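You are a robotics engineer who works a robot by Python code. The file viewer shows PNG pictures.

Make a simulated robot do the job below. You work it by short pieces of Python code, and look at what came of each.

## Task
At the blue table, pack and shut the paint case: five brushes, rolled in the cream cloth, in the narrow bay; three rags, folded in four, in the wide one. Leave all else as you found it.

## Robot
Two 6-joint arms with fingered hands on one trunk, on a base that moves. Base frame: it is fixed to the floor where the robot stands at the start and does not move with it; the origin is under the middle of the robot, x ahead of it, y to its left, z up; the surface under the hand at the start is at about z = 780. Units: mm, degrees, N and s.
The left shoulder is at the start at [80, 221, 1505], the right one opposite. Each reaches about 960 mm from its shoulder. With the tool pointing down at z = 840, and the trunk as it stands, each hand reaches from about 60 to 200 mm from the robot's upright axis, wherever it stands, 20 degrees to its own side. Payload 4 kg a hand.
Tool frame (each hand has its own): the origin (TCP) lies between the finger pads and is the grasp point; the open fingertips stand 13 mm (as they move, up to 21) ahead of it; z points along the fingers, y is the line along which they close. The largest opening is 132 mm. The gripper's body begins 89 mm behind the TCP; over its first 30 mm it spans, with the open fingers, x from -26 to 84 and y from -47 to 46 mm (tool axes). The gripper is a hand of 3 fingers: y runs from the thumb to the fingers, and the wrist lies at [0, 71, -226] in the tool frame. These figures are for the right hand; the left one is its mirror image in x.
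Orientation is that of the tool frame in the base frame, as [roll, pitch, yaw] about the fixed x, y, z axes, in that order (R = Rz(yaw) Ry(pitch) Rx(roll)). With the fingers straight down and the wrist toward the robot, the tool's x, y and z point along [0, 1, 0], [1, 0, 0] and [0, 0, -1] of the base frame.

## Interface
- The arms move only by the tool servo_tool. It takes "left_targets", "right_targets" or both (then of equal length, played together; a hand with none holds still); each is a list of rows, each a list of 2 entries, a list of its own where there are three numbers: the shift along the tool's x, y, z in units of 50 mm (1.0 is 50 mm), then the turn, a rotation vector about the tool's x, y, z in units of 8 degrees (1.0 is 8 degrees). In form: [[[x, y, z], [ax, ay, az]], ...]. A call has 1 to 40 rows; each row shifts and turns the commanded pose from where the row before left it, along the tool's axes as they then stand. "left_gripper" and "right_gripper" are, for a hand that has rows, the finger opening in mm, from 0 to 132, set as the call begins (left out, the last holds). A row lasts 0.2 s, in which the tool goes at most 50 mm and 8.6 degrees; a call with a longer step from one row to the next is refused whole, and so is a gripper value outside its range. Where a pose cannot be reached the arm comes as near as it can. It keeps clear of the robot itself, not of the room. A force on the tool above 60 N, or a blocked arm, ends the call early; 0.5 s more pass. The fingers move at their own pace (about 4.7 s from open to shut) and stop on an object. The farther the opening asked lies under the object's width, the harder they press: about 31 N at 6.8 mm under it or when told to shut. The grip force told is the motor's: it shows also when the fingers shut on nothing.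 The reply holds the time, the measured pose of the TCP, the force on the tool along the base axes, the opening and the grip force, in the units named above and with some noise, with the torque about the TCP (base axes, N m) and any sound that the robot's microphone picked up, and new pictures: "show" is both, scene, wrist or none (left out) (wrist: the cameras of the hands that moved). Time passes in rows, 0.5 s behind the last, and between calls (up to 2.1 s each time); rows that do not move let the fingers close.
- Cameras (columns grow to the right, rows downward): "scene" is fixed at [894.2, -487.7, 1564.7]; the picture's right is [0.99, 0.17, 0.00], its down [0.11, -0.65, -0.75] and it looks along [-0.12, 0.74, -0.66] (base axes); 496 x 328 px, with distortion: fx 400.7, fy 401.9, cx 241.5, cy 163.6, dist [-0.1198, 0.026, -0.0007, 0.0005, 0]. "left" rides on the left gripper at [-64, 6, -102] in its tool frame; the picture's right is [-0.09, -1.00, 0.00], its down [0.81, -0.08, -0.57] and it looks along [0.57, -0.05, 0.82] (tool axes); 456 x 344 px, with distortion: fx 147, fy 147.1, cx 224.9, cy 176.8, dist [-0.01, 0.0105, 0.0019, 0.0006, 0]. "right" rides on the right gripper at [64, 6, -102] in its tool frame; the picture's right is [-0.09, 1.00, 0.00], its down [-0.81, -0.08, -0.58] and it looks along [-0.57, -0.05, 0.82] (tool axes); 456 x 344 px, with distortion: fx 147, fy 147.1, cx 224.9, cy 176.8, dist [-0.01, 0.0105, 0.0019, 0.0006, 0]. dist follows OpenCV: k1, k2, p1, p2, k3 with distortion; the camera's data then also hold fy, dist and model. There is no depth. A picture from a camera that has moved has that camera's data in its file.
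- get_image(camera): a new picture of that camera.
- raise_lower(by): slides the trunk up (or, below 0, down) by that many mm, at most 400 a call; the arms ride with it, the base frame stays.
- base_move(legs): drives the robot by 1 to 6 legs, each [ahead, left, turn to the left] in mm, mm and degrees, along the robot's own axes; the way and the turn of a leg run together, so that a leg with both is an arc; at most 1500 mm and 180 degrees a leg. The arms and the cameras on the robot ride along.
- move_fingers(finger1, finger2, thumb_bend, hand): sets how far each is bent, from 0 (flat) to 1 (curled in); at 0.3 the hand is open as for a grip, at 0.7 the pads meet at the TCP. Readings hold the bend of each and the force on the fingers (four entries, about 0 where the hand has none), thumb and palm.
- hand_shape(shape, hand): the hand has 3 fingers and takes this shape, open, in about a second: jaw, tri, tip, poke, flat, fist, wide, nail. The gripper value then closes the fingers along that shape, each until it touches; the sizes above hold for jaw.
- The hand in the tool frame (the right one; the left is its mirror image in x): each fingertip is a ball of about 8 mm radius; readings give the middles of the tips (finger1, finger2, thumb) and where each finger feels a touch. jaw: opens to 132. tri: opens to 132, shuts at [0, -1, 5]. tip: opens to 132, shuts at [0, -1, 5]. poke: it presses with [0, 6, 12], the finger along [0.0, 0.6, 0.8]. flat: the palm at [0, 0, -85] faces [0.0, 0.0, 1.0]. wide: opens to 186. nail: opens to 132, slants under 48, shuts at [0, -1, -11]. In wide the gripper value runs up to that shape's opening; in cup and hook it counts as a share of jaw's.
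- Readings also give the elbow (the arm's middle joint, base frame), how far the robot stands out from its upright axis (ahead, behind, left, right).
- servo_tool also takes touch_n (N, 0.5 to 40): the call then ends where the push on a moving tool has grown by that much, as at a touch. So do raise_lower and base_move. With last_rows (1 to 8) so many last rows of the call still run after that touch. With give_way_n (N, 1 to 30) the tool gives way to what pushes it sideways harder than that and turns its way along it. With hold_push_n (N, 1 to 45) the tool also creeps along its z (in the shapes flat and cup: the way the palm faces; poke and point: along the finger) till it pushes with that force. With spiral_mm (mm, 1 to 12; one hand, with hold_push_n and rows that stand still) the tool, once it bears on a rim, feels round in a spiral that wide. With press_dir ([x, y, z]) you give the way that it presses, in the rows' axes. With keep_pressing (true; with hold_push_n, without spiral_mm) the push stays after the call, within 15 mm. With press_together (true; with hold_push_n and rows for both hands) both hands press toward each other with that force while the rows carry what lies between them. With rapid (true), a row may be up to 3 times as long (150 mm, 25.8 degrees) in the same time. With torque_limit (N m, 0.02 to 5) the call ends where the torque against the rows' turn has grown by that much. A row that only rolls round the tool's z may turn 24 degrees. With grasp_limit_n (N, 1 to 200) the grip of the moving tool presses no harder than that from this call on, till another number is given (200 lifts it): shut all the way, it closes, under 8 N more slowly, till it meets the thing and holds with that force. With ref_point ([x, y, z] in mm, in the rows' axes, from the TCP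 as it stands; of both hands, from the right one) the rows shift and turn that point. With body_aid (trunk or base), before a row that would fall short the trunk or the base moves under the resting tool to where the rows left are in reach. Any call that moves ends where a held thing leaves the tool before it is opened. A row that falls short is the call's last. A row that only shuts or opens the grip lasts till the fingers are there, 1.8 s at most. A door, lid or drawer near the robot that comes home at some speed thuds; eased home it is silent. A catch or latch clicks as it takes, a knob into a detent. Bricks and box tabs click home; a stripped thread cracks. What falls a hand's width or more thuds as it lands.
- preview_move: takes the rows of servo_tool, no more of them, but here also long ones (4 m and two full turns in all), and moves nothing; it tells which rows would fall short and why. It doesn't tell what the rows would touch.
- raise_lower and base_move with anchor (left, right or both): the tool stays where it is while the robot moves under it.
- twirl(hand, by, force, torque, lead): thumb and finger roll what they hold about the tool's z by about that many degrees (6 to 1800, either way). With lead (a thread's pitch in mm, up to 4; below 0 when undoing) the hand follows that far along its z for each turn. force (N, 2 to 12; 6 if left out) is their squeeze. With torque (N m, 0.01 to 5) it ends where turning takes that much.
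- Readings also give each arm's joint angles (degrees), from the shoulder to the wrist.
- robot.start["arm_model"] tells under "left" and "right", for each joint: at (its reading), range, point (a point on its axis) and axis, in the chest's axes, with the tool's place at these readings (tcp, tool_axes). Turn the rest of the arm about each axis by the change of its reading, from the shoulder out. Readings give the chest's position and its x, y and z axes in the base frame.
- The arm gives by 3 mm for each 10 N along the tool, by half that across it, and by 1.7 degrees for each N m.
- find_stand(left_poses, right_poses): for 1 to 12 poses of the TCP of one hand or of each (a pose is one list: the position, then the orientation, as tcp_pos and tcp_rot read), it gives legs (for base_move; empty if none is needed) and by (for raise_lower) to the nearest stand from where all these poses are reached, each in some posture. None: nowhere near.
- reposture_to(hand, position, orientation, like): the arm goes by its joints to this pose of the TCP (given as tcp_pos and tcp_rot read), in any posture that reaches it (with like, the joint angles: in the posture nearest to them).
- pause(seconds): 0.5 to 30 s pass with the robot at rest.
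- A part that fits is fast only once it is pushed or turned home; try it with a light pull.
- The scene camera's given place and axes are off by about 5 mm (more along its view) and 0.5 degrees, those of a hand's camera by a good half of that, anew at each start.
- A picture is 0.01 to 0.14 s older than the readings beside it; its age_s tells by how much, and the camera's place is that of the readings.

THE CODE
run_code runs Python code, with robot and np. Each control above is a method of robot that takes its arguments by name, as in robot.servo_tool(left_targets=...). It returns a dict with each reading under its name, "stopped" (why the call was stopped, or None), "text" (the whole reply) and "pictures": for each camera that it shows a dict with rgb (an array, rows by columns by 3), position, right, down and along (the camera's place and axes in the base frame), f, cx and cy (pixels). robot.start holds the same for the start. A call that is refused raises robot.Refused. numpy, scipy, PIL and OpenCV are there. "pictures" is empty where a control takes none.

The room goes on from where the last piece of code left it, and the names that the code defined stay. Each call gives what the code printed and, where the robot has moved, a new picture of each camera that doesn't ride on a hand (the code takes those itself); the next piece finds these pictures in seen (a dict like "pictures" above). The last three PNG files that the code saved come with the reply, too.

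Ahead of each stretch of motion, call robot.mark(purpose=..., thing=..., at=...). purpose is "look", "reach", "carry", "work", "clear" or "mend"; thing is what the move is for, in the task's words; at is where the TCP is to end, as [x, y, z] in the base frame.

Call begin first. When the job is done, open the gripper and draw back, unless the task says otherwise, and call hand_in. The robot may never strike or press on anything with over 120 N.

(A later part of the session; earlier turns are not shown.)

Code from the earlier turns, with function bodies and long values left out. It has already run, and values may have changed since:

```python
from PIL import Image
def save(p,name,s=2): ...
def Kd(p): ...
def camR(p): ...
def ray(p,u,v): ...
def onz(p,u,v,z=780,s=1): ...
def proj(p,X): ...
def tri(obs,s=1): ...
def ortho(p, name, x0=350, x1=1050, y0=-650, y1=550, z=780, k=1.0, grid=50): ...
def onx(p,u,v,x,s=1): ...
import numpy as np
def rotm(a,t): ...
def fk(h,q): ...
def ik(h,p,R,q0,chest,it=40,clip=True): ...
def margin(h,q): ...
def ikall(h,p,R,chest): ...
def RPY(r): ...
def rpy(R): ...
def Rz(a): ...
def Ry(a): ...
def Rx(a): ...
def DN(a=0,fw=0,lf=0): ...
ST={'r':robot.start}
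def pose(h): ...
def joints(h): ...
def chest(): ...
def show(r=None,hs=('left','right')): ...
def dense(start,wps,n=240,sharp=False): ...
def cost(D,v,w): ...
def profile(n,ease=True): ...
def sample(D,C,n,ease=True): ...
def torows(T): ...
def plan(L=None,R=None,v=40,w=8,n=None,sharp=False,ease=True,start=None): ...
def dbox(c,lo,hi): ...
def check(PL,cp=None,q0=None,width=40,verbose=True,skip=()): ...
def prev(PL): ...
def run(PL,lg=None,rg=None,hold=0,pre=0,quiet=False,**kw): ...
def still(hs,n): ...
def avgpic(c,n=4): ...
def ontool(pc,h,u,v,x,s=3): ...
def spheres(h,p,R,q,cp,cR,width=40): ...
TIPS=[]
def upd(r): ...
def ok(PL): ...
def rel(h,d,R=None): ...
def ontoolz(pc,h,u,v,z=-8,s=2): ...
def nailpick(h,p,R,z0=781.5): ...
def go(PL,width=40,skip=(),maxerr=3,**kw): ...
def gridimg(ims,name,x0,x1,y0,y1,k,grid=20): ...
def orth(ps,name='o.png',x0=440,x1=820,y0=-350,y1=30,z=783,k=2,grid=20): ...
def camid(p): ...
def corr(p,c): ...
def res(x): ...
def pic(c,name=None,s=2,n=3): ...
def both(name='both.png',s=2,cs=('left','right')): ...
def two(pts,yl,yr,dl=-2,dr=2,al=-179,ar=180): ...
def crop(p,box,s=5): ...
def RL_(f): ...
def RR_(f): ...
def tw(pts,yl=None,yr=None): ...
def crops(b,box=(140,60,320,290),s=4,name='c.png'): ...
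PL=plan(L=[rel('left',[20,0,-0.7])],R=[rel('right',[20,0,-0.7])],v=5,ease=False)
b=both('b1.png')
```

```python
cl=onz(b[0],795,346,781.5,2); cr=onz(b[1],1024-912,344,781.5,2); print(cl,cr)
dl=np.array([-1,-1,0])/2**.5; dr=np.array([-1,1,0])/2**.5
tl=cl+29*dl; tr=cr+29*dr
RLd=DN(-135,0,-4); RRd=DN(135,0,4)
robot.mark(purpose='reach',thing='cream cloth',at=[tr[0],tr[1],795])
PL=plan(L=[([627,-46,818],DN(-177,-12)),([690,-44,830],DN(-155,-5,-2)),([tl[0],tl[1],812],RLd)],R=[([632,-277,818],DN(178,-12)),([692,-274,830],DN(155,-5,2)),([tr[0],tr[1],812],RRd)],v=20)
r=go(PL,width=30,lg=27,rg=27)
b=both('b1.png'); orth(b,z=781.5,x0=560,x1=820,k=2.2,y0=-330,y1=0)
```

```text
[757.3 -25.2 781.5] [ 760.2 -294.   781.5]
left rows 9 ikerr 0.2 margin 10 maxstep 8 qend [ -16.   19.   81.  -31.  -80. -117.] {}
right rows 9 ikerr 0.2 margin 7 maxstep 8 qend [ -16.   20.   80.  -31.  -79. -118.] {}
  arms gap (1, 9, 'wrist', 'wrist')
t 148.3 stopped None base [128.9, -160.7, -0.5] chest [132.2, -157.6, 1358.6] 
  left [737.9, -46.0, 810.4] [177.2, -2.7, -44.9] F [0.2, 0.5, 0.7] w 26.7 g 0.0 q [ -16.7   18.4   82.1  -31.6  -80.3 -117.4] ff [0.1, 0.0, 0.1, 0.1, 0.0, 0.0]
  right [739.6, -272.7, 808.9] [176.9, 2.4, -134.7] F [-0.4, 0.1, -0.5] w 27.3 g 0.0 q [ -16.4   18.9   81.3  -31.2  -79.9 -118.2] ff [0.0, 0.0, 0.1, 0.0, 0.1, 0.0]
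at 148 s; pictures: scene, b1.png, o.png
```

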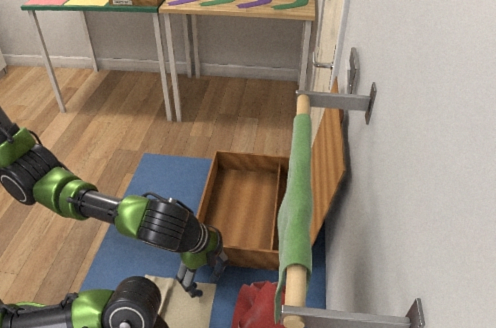

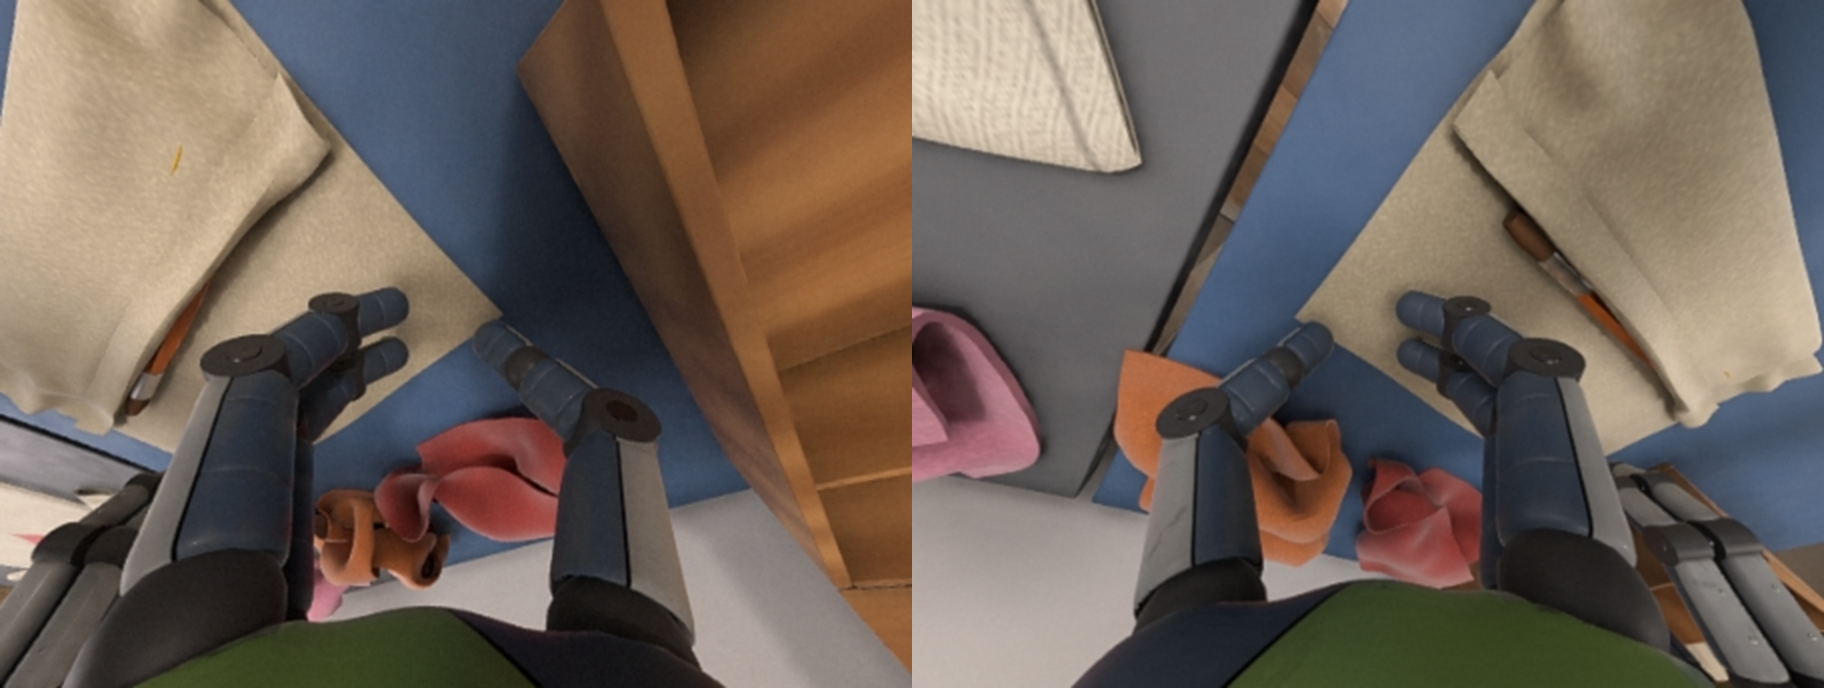

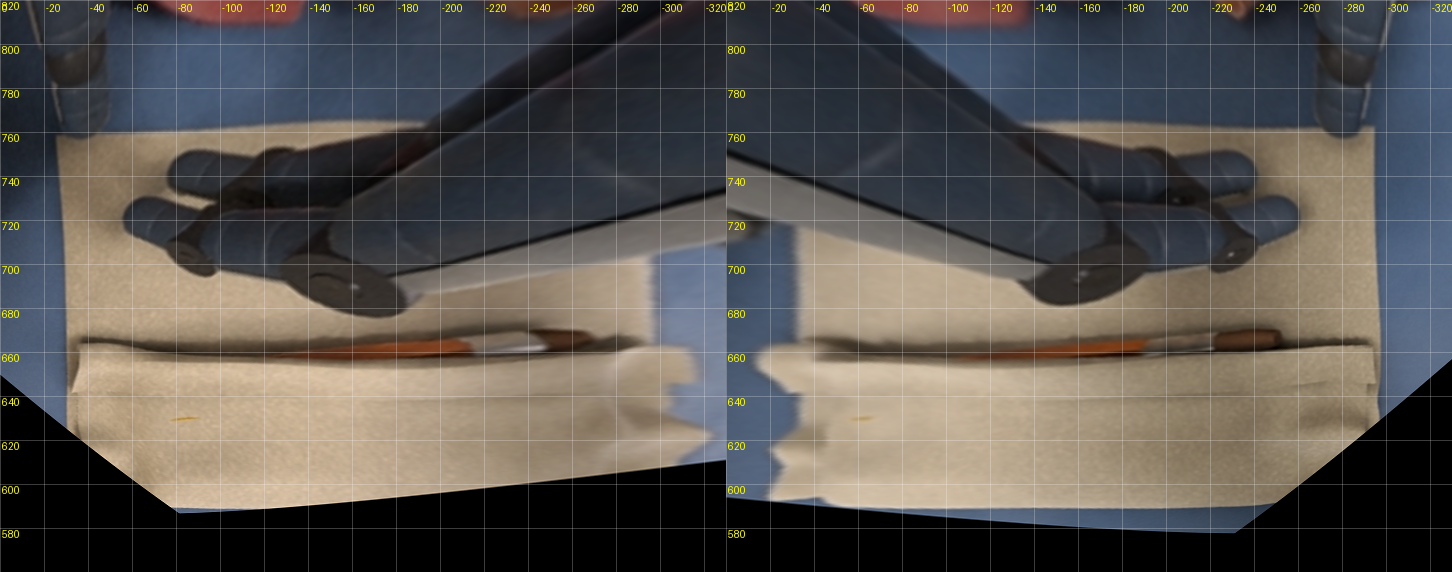

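```python
RLd=DN(-135,-3,-6); RRd=DN(135,-3,6)
PL=plan(L=[([738,-46,799],RLd)],R=[([741.5,-274,799],RRd)],v=5,w=2)
r=go(PL,width=30)
r=run(plan(L=[rel('left',[0,0,-7])],R=[rel('right',[0,0,-7])],v=2.5,ease=False),touch_n=3)
r=run(still(['left','right'],2),hold_push_n=6,quiet=True)
PL=plan(L=[rel('left',dl*11)],R=[rel('right',dr*11)],n=6,ease=False)
print(ok(PL))
r=run(PL,hold_push_n=6,lg=0,rg=0,grasp_limit_n=20,hold=2); print(TIPS[-2:])
b=both('b1.png'); crops(b,(140,90,320,250))
```

```text
left rows 3 ikerr 0.1 margin 35 maxstep 1 qend [ -15.   20.   77.  -28.  -79. -118.] {}
right rows 3 ikerr 0.1 margin 36 maxstep 1 qend [ -15.   21.   77.  -28.  -79. -119.] {}
  arms gap (0, 0, 'wrist', 'wrist')
t 149.4 stopped None base [129.0, -160.7, -0.5] chest [132.5, -157.6, 1358.6] 
  left [737.9, -46.0, 798.6] [173.7, -2.1, -45.2] F [0.3, 0.1, 1.3] w 26.7 g 0.1 q [ -15.4   19.7   78.9  -28.4  -79.9 -118.6] ff [0.1, 0.0, 0.0, 0.0, 0.0, 0.0]
  right [741.8, -274.0, 799.1] [173.7, 2.4, -135.4] F [0.1, 0.3, -0.6] w 27.3 g 0.0 q [ -14.9   20.1   78.4  -28.2  -79.4 -118.6] ff [0.0, 0.0, 0.0, 0.1, 0.0, 0.0]
t 150.6 stopped stopped in row 3 (right hand): the force on the tool changed by as much as was asked; the commanded pose now lies on the row's line, as far along as the tool got base [128.9, -160.7, -0.5] chest [132.2, -157.6, 1358.5] 
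  left [738.1, -46.0, 797.7] [173.8, -2.1, -45.2] F [0.1, 0.9, 2.5] w 26.1 g 0.2 q [ -15.4   19.7   78.7  -28.5  -79.7 -118.5] ff [0.0, 0.1, 0.0, 0.0, 0.0, 0.0]
  right [741.9, -274.5, 797.7] [173.8, 2.4, -135.4] F [0.1, 1.3, -0.5] w 26.1 g 0.0 q [ -14.9   20.1   78.1  -28.3  -79.2 -118.4] ff [0.1, 0.1, 0.1, 0.0, 0.0, 0.0]
True
t 153.5 stopped None base [128.9, -160.7, -0.5] chest [131.1, -157.4, 1358.6] 
  left [730.1, -54.2, 795.2] [173.8, -2.1, -45.3] F [1.3, 0.6, 4.1] w 0.0 g 20.4 q [ -16.5   19.    79.3  -28.8  -80.1 -117.5] ff [0.0, 0.1, 0.1, 0.1, 3.7, 0.0]
  right [734.2, -266.1, 794.9] [173.8, 2.6, -135.3] F [0.3, 1.3, 6.3] w 0.0 g 19.3 q [ -16.    19.3   78.8  -28.5  -79.4 -117.4] ff [0.1, 0.0, 0.1, 0.0, 0.0, 0.0]
[('jaw', 0.0, [[-11.1, 4.9, 5.7], [11.3, 2.6, 6.2], [-0.2, -6.0, 4.2]]), ('jaw', 0.0, [[11.1, -0.2, 4.5], [-11.8, 3.0, 6.6], [0.3, -3.2, 3.2]])]
at 154 s; pictures: scene, b1.png, c.png
```

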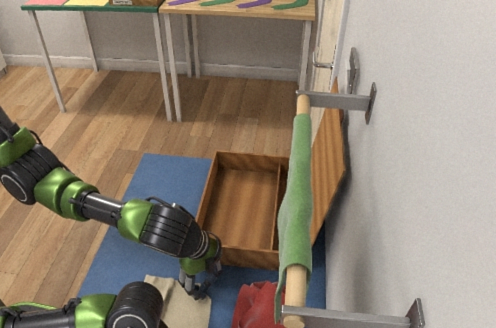

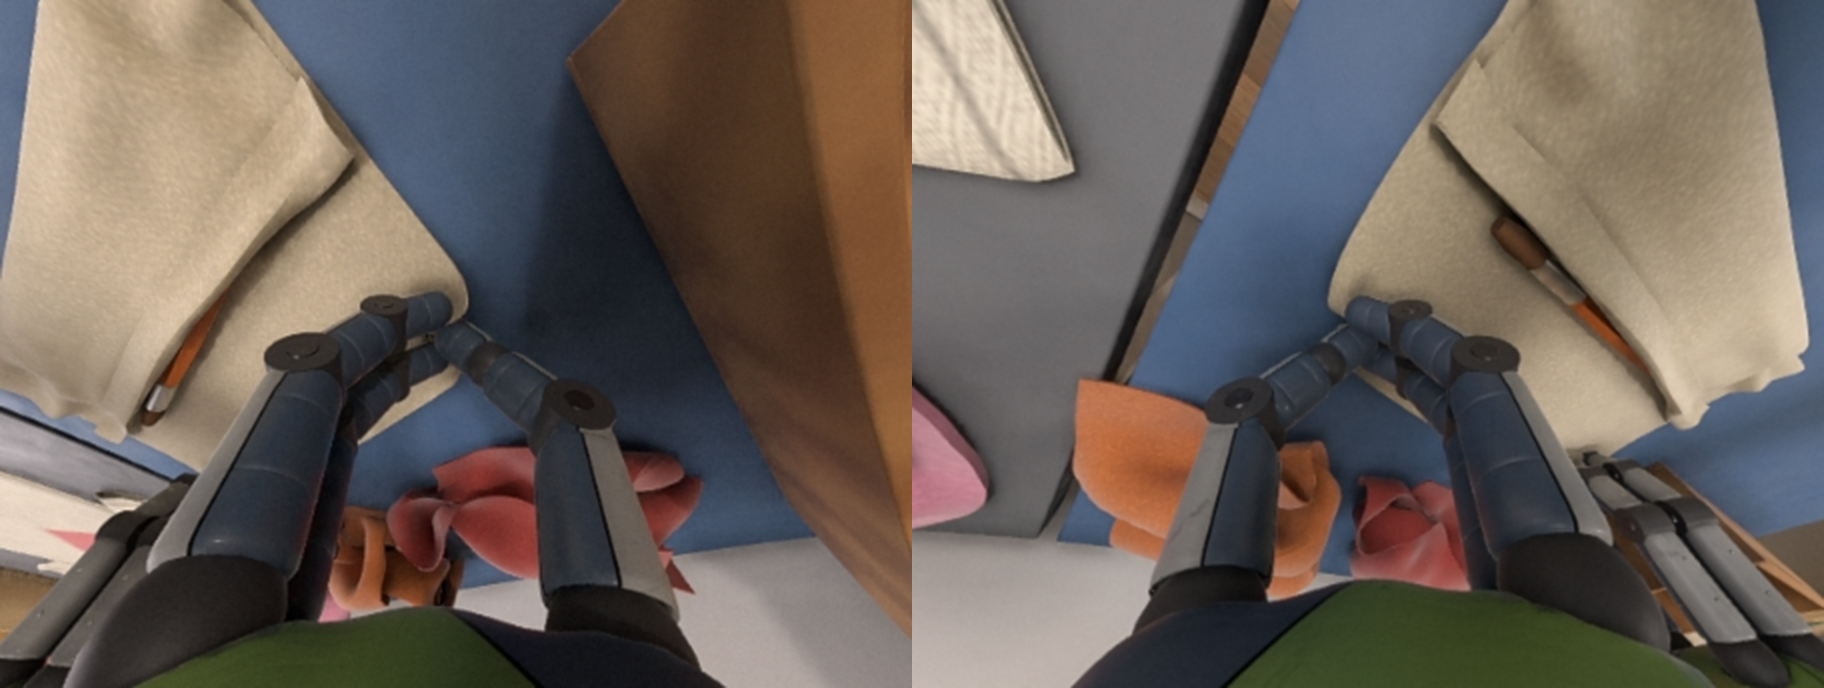

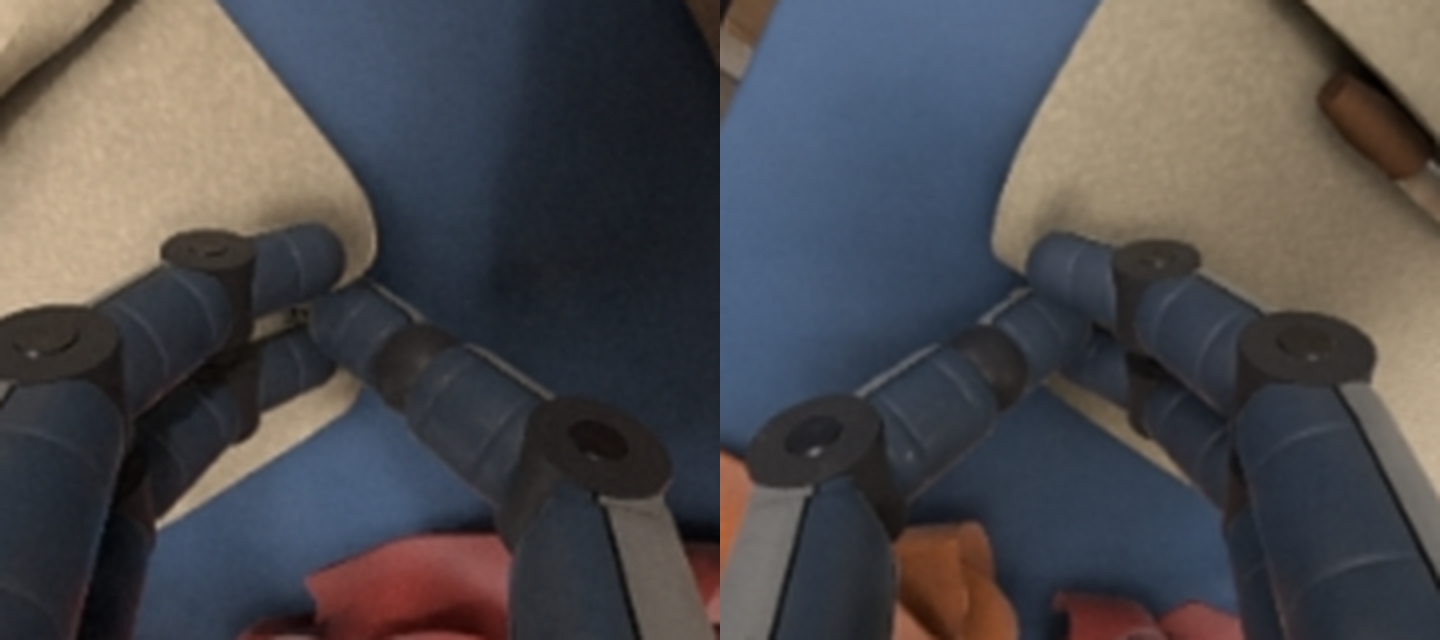

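```python
robot.mark(purpose='work',thing='cream cloth',at=[731,-266,813])
r=run(plan(L=[rel('left',[-3,0,18])],R=[rel('right',[-3,0,18])],v=6))
b=both('b1.png'); crops(b,(140,90,320,250))
```

```text
t 155.3 stopped None base [128.9, -160.7, -0.5] chest [132.3, -157.6, 1358.6] 
  left [727.1, -53.7, 812.5] [173.7, -2.1, -45.2] F [0.1, 0.7, 0.2] w 0.0 g 20.0 q [ -16.6   18.5   82.9  -28.5  -82.9 -119. ] ff [0.1, 0.0, 0.0, 0.0, 0.0, 0.0]
  right [731.3, -266.2, 810.2] [173.8, 2.5, -135.4] F [1.2, 0.9, -0.3] w 0.0 g 20.0 q [ -16.1   18.9   82.   -28.4  -82.1 -118.7] ff [0.0, 0.0, 0.0, 0.0, 0.0, 0.0]
at 155 s; pictures: scene, b1.png, c.png
```

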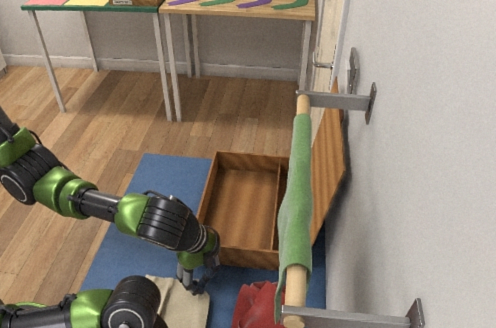

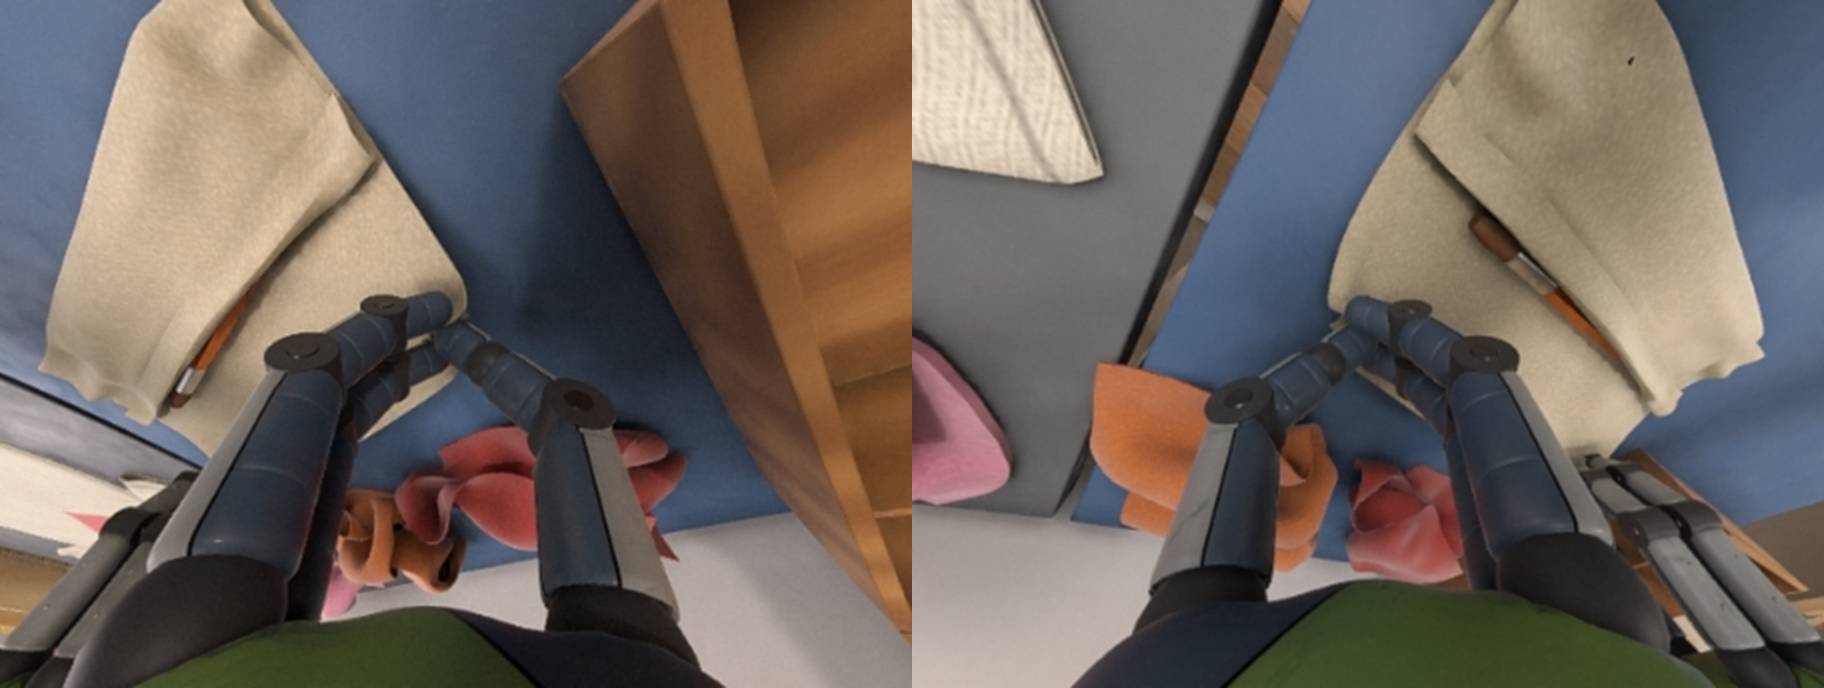

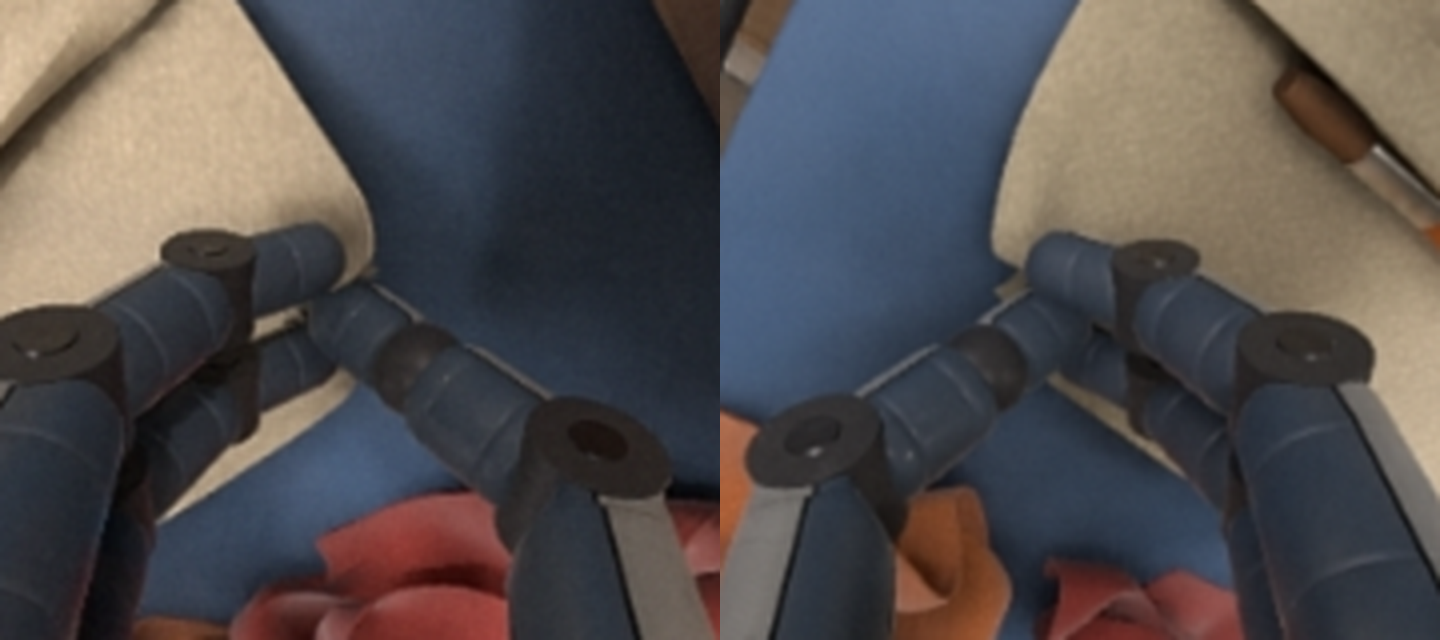

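```python
robot.mark(purpose='work',thing='cream cloth',at=[719,-266,838])
PL=plan(L=[([724,-54,826],DN(-145,-1,-5)),([717,-54,838],DN(-160,0,-3))],R=[([728,-266,826],DN(145,-1,5)),([721,-266,838],DN(160,0,3))],v=6,w=4)
r=go(PL,width=5)
b=both('b1.png'); orth(b,z=789,x0=560,x1=760,k=2.2,y0=-330,y1=0)
```

```text
left rows 9 ikerr 0.3 margin 29 maxstep 4 qend [ -16.   13.   93.  -21.  -73. -143.] {}
right rows 9 ikerr 0.2 margin 29 maxstep 4 qend [ -16.   14.   93.  -21.  -73. -143.] {}
  arms gap (2, 0, 'wrist', 'wrist')
t 157.4 stopped None base [128.9, -160.7, -0.5] chest [131.9, -157.6, 1358.6] 
  left [717.3, -54.1, 838.2] [179.1, -2.9, -69.6] F [0.4, 1.0, 0.3] w 0.0 g 20.3 q [ -16.3   12.7   94.4  -21.1  -73.9 -142.3] ff [0.0, 0.0, 0.1, 0.1, 0.1, 0.0]
  right [720.6, -266.0, 837.5] [178.8, 2.5, -110.1] F [0.5, 0.8, -0.4] w 0.0 g 19.9 q [ -15.9   13.4   93.5  -20.8  -73.6 -143.3] ff [0.0, 0.0, 0.0, 0.0, 0.1, 0.0]
at 157 s; pictures: scene, b1.png, o.png
```

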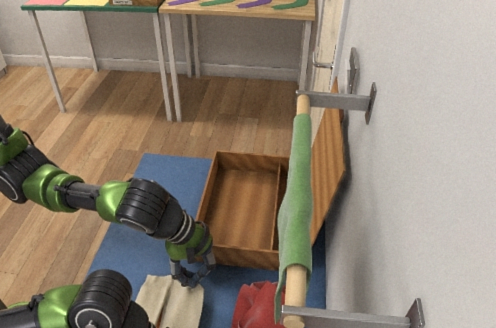

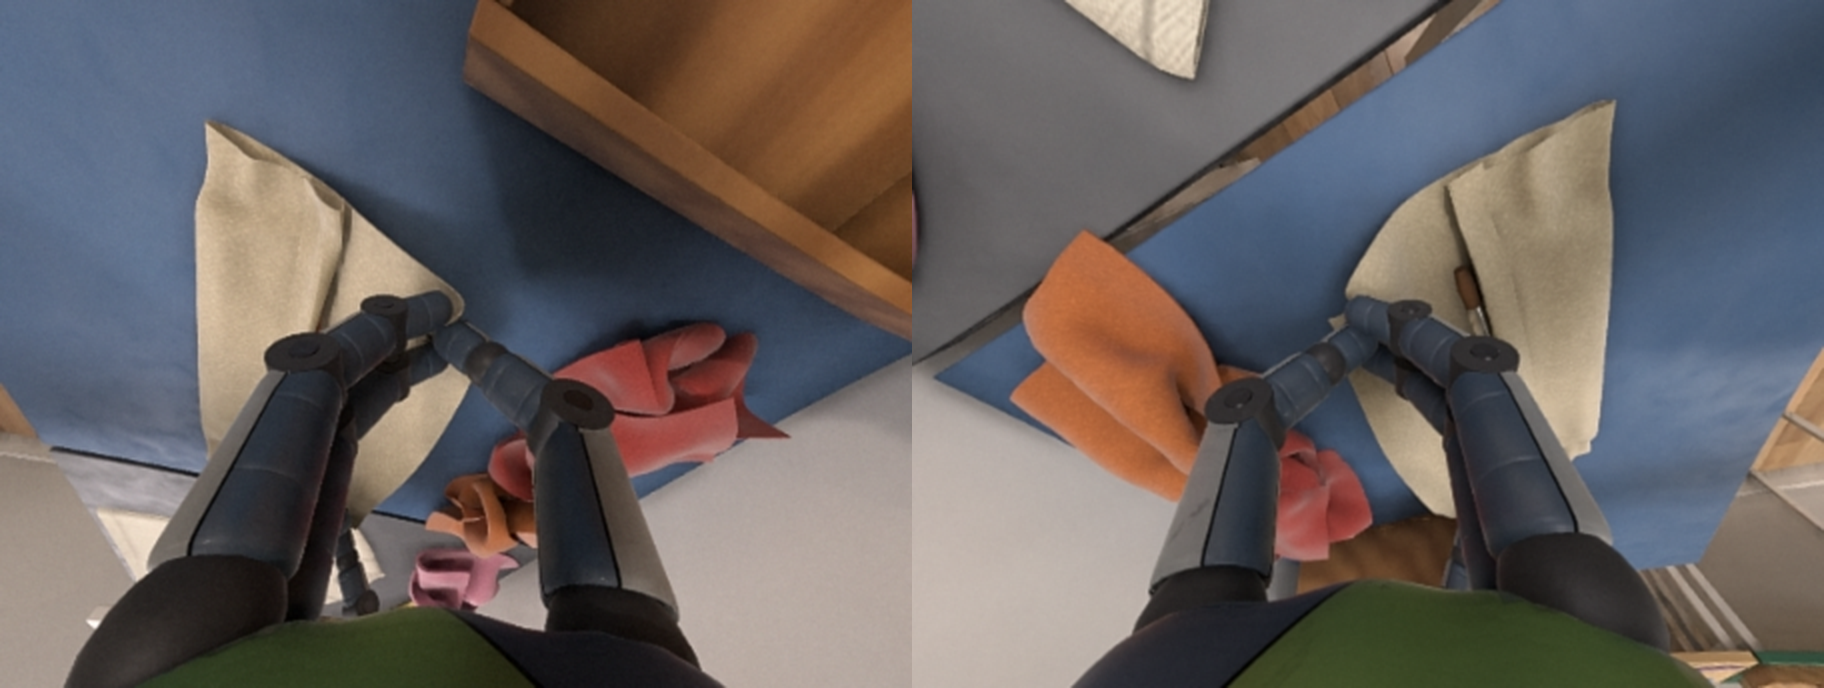

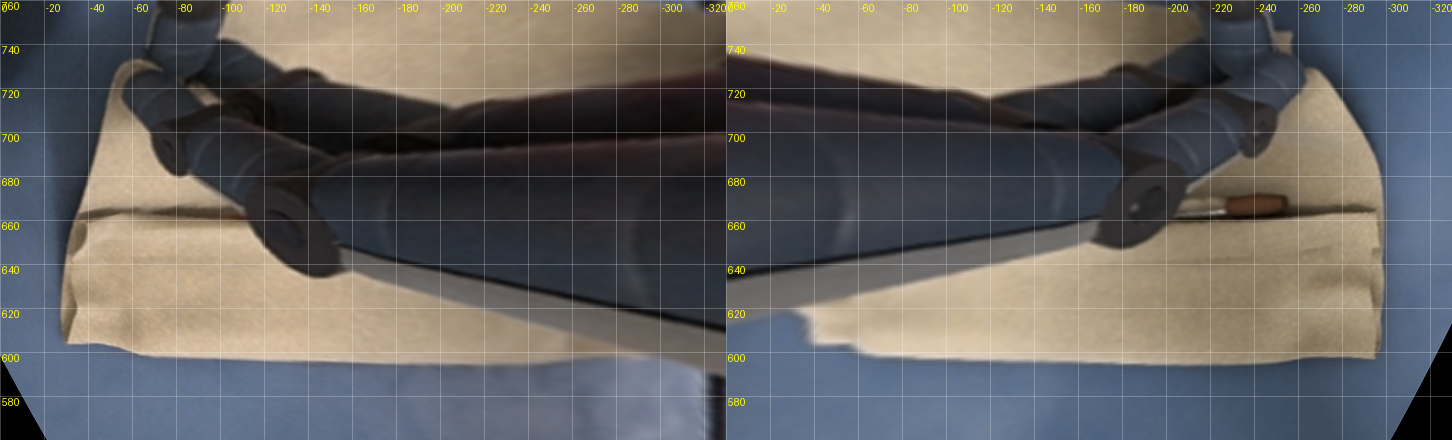

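```python
PL=plan(L=[([711,-48,852],DN(-176,8,-2))],R=[([718,-274,858],DN(176,8,2))],v=5,w=4)
r=go(PL,width=5)
b=both('b1.png'); orth(b,z=789,x0=560,x1=760,k=2.2,y0=-330,y1=0)
```

```text
left rows 6 ikerr 0.1 margin 13 maxstep 4 qend [ -15.    7.  102.  -14.  -63. -159.] {}
right rows 6 ikerr 0.1 margin 12 maxstep 4 qend [ -14.    8.  102.  -13.  -63. -160.] {}
  arms gap (24, 0, 'wrist', 'wrist')
t 159.0 stopped None base [128.9, -160.7, -0.5] chest [131.4, -157.6, 1358.6] 
  left [711.0, -49.1, 851.6] [-172.6, -2.9, -86.1] F [0.1, -4.2, 0.3] w 0.0 g 20.0 q [ -15.     6.3  102.9  -13.5  -63.5 -158.8] ff [0.1, 0.0, 0.0, 0.0, 0.0, 0.1]
  right [718.3, -272.8, 858.7] [-172.1, 3.0, -93.9] F [-0.1, 3.6, -0.7] w 0.0 g 20.4 q [ -14.2    7.2  102.9  -12.7  -63.6 -159.9] ff [0.1, 0.0, 0.0, 0.1, 0.1, 0.0]
at 159 s; pictures: scene, b1.png, o.png
```

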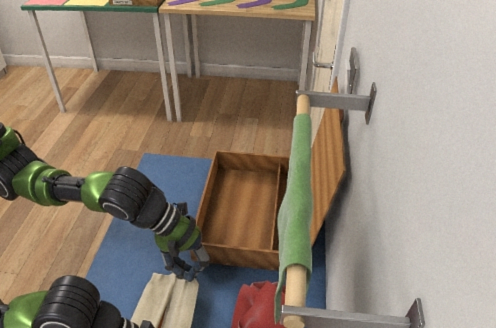

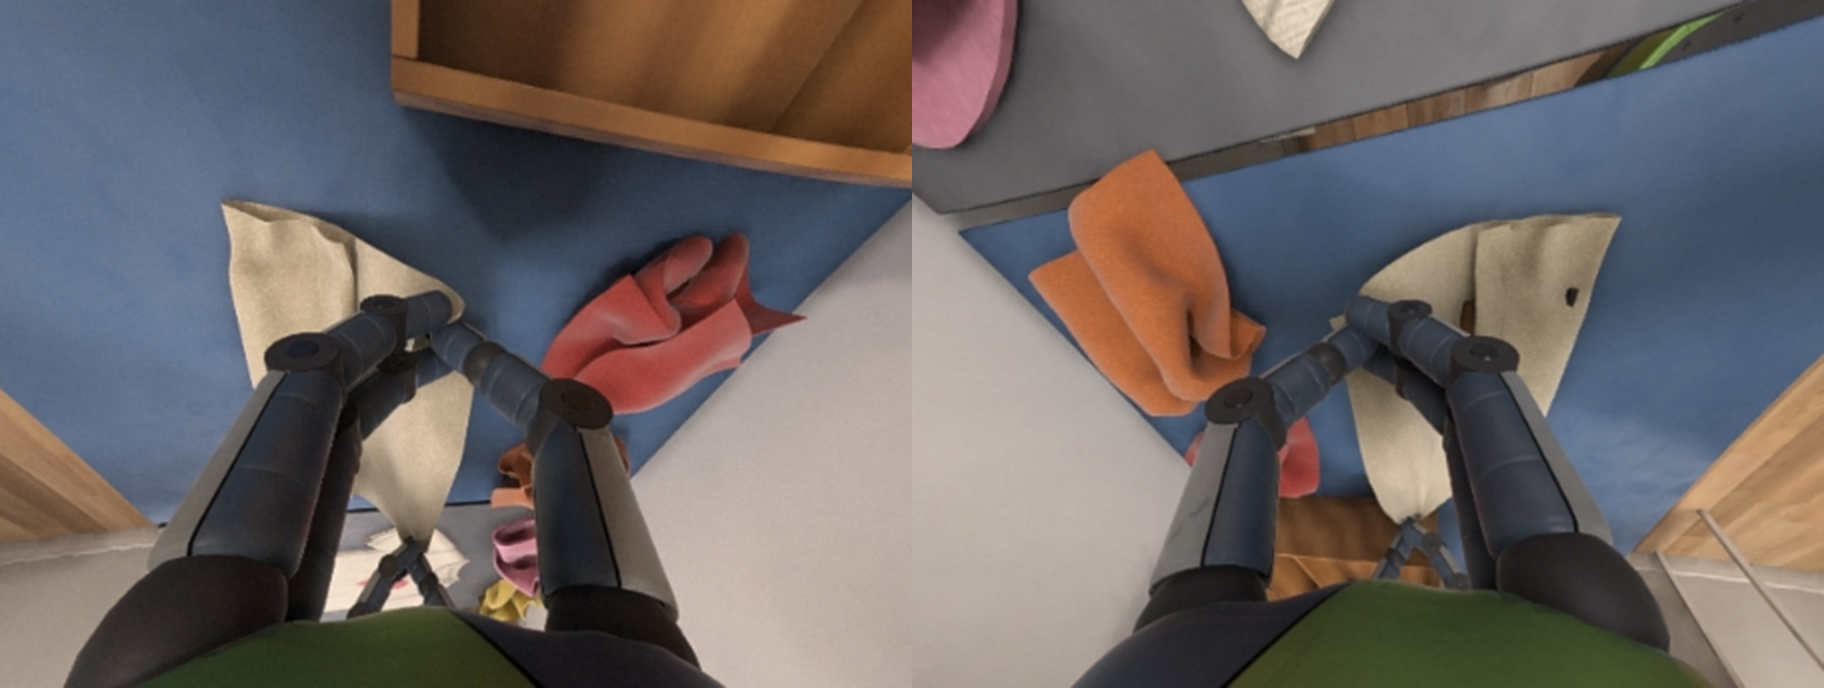

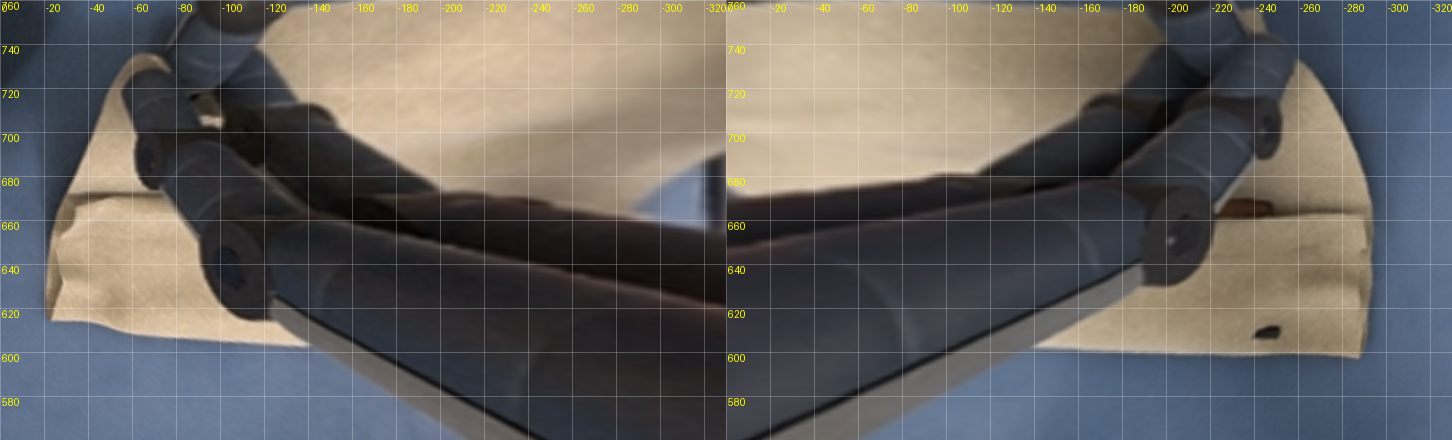

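```python
s=pic('scene',n=6)
Image.fromarray(crop(s,(100,220,260,328),8)).save('c0.png')
Image.fromarray(np.hstack([crop(b[0],(90,80,250,280),5),crop(b[1],(210,80,370,280),5)])).save('c.png')
```

```text
at 159 s; pictures: c0.png, c.png
```

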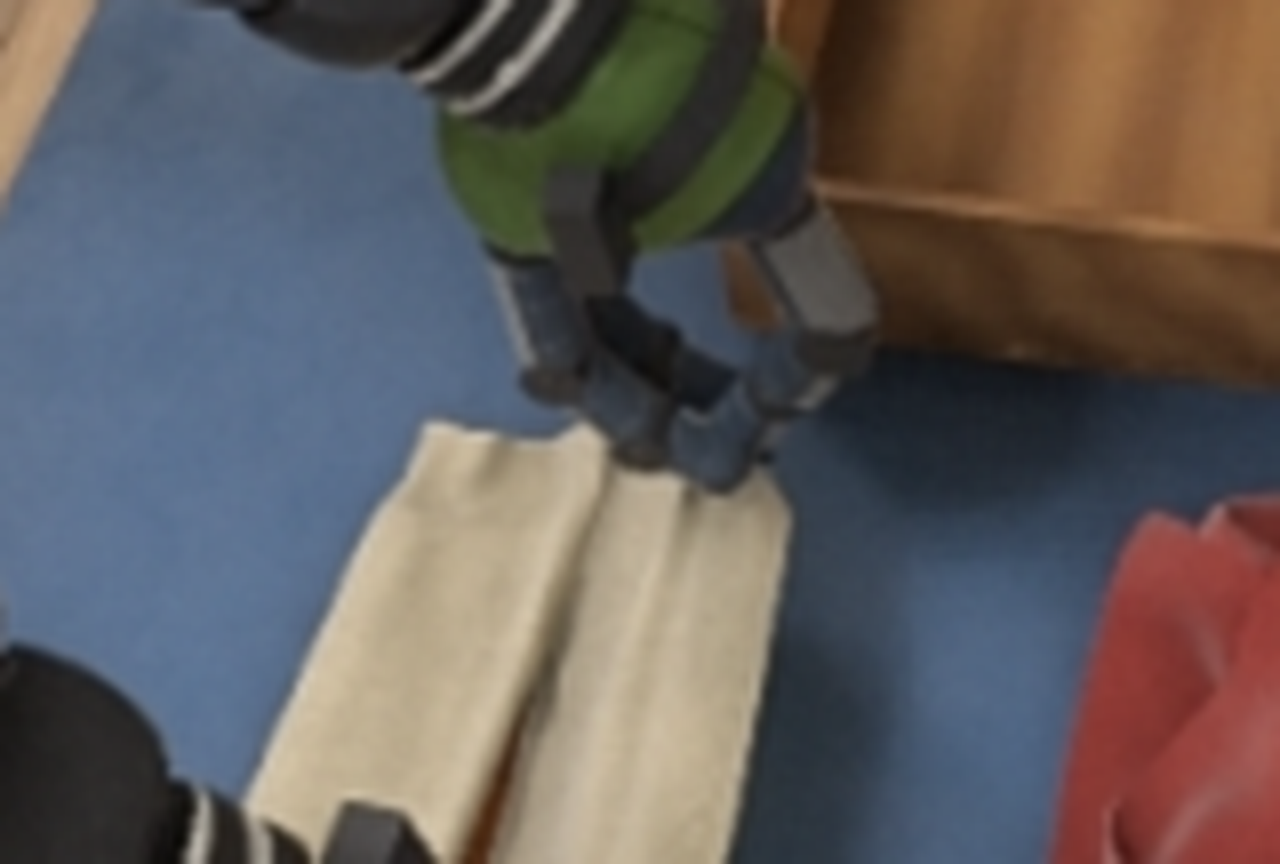

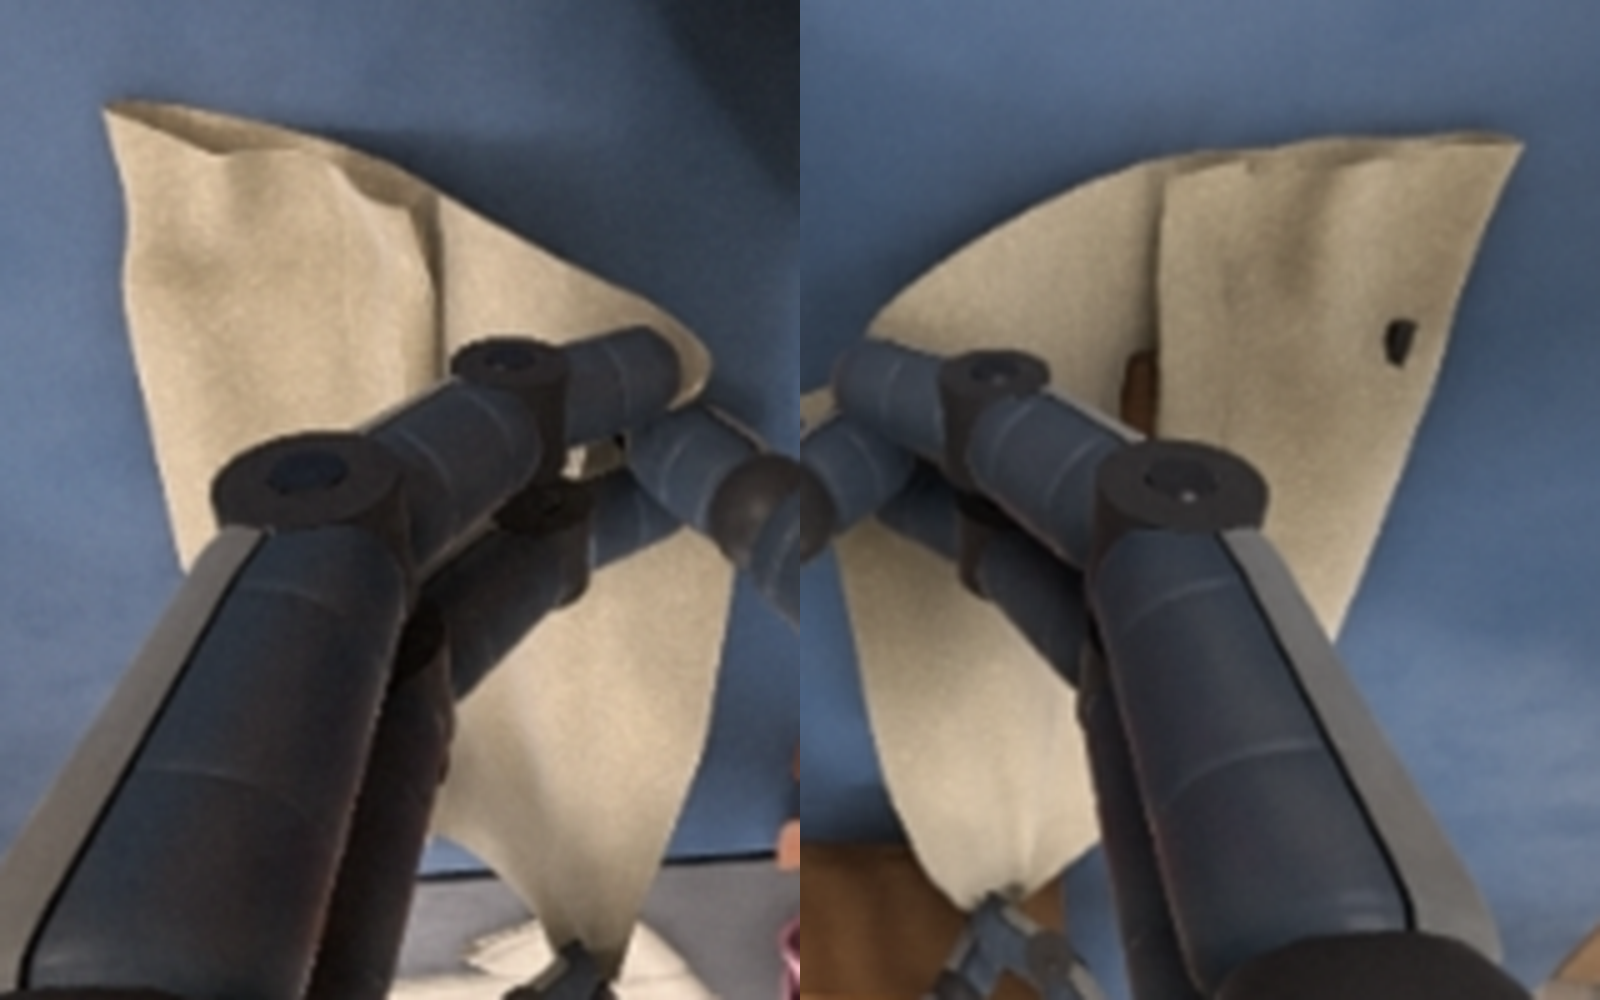

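```python
robot.mark(purpose='mend',thing='cream cloth',at=[680,-272,893])
PL=plan(L=[([698,-51,868],DN(-176,5,-2)),([678,-51,884],DN(-176,0,-2))],R=[([702,-272,877],DN(176,5,2)),([680,-272,893],DN(176,0,2))],v=6,w=4)
r=go(PL,width=5)
b=both('b1.png'); orth(b,z=789,x0=500,x1=760,k=2.2,y0=-330,y1=0)
```

```text
left rows 11 ikerr 0.1 margin 11 maxstep 2 qend [ -15.    8.  108.  -11.  -78. -161.] {}
right rows 11 ikerr 0.1 margin 10 maxstep 2 qend [ -15.    9.  108.  -10.  -79. -162.] {}
t 161.9 stopped None base [128.9, -160.7, -0.5] chest [131.6, -157.6, 1358.6] 
  left [677.8, -50.6, 883.6] [-179.8, -1.7, -86.2] F [-0.1, -2.5, 0.4] w 0.0 g 19.7 q [ -15.7    7.6  108.8  -11.6  -77.7 -161.3] ff [0.0, 0.0, 0.0, 0.1, 0.0, 0.0]
  right [680.2, -273.0, 892.9] [179.8, 1.7, -93.8] F [0.7, 3.2, -1.1] w 0.0 g 20.2 q [ -14.6    8.4  109.5  -10.6  -79.3 -162.7] ff [0.1, 0.0, 0.0, 0.0, 0.0, 0.1]
at 162 s; pictures: scene, b1.png, o.png
```

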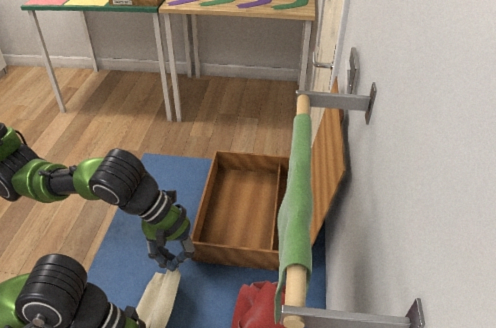

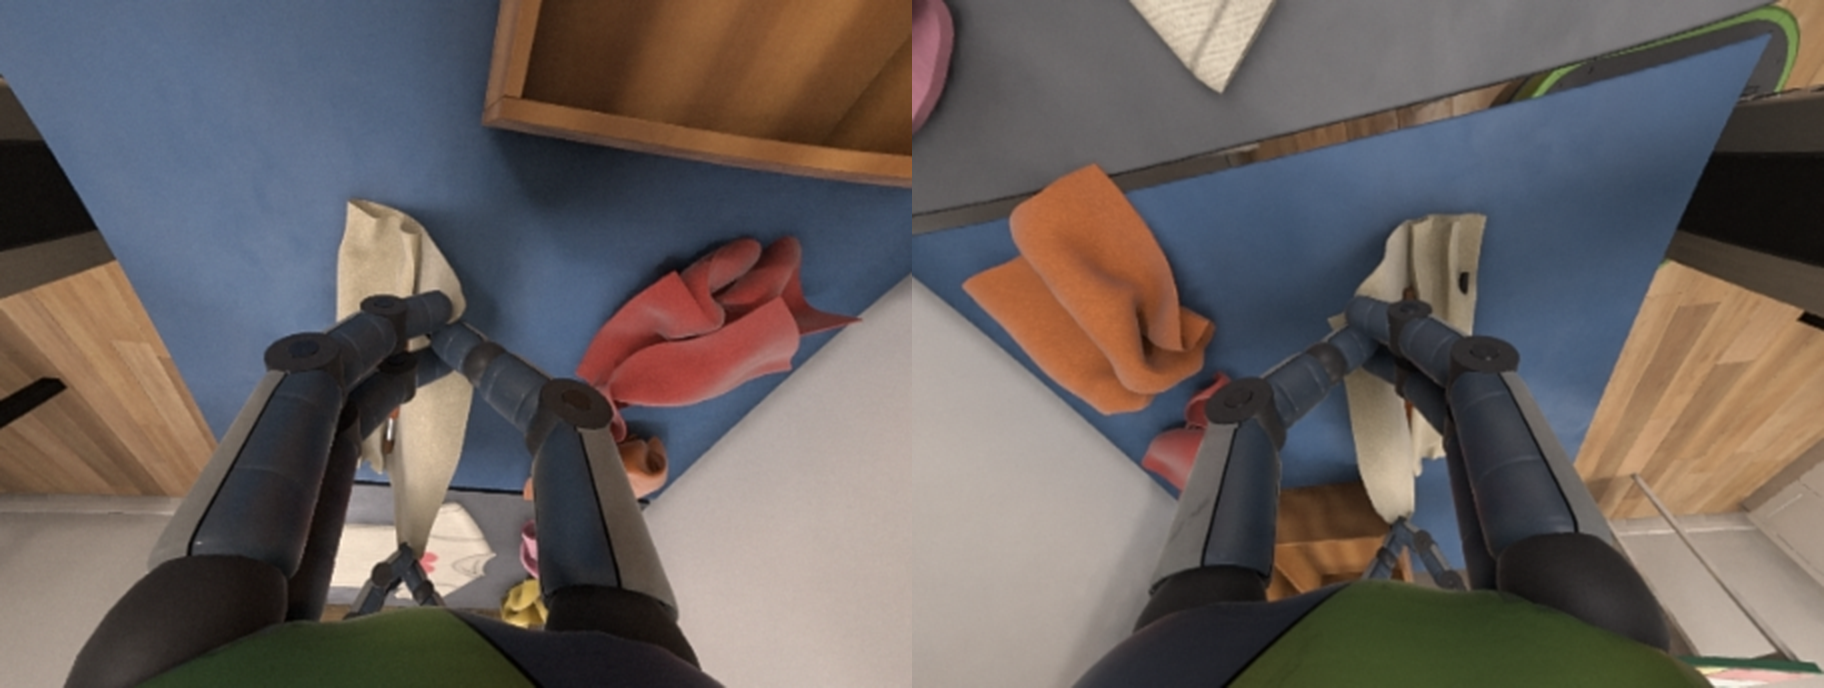

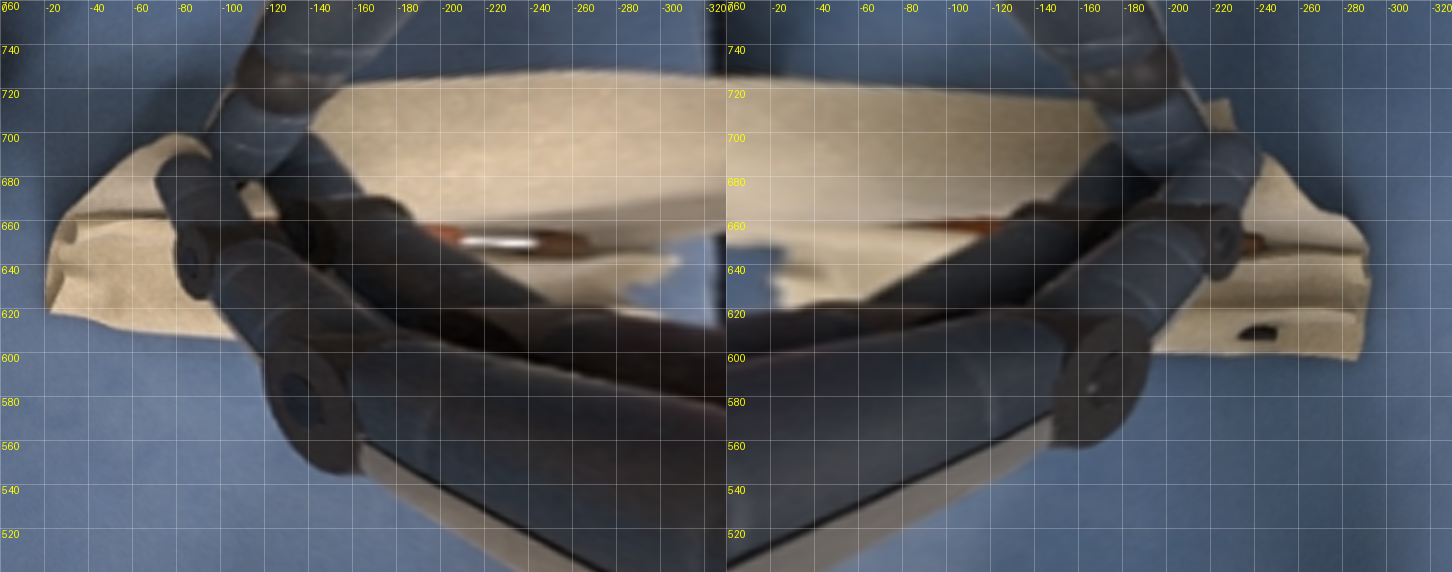

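```python
robot.mark(purpose='mend',thing='cream cloth',at=[650,-272,925])
PL=plan(L=[([652,-51,916],DN(-176,-4,-2))],R=[([650,-272,923],DN(176,-4,2))],v=6,w=4)
r=go(PL,width=5)
b=both('b1.png'); crops(b,(140,80,320,260)); s=pic('scene')
Image.fromarray(crop(s,(80,220,240,328),7)).save('c0.png')
```

```text
left rows 9 ikerr 0.0 margin 10 maxstep 1 qend [ -16.    9.  113.  -10.  -88. -162.] {}
right rows 9 ikerr 0.0 margin 9 maxstep 1 qend [ -15.    9.  114.  -10.  -89. -163.] {}
t 164.1 stopped None base [128.9, -160.7, -0.5] chest [131.6, -157.6, 1358.6] 
  left [652.3, -50.5, 916.4] [175.9, -1.9, -86.1] F [0.7, -1.2, 0.2] w 0.0 g 20.1 q [ -15.7    8.6  114.3  -10.   -88.1 -162.4] ff [0.1, 0.1, 0.0, 0.1, 0.1, 0.1]
  right [650.3, -271.8, 922.2] [176.2, 1.6, -94.0] F [0.6, 2.3, -1.6] w 0.0 g 20.3 q [ -15.3    8.5  115.5  -10.   -88.9 -163.3] ff [0.1, 0.0, 0.0, 0.0, 0.1, 0.1]
at 165 s; pictures: scene, b1.png, c.png, c0.png
```

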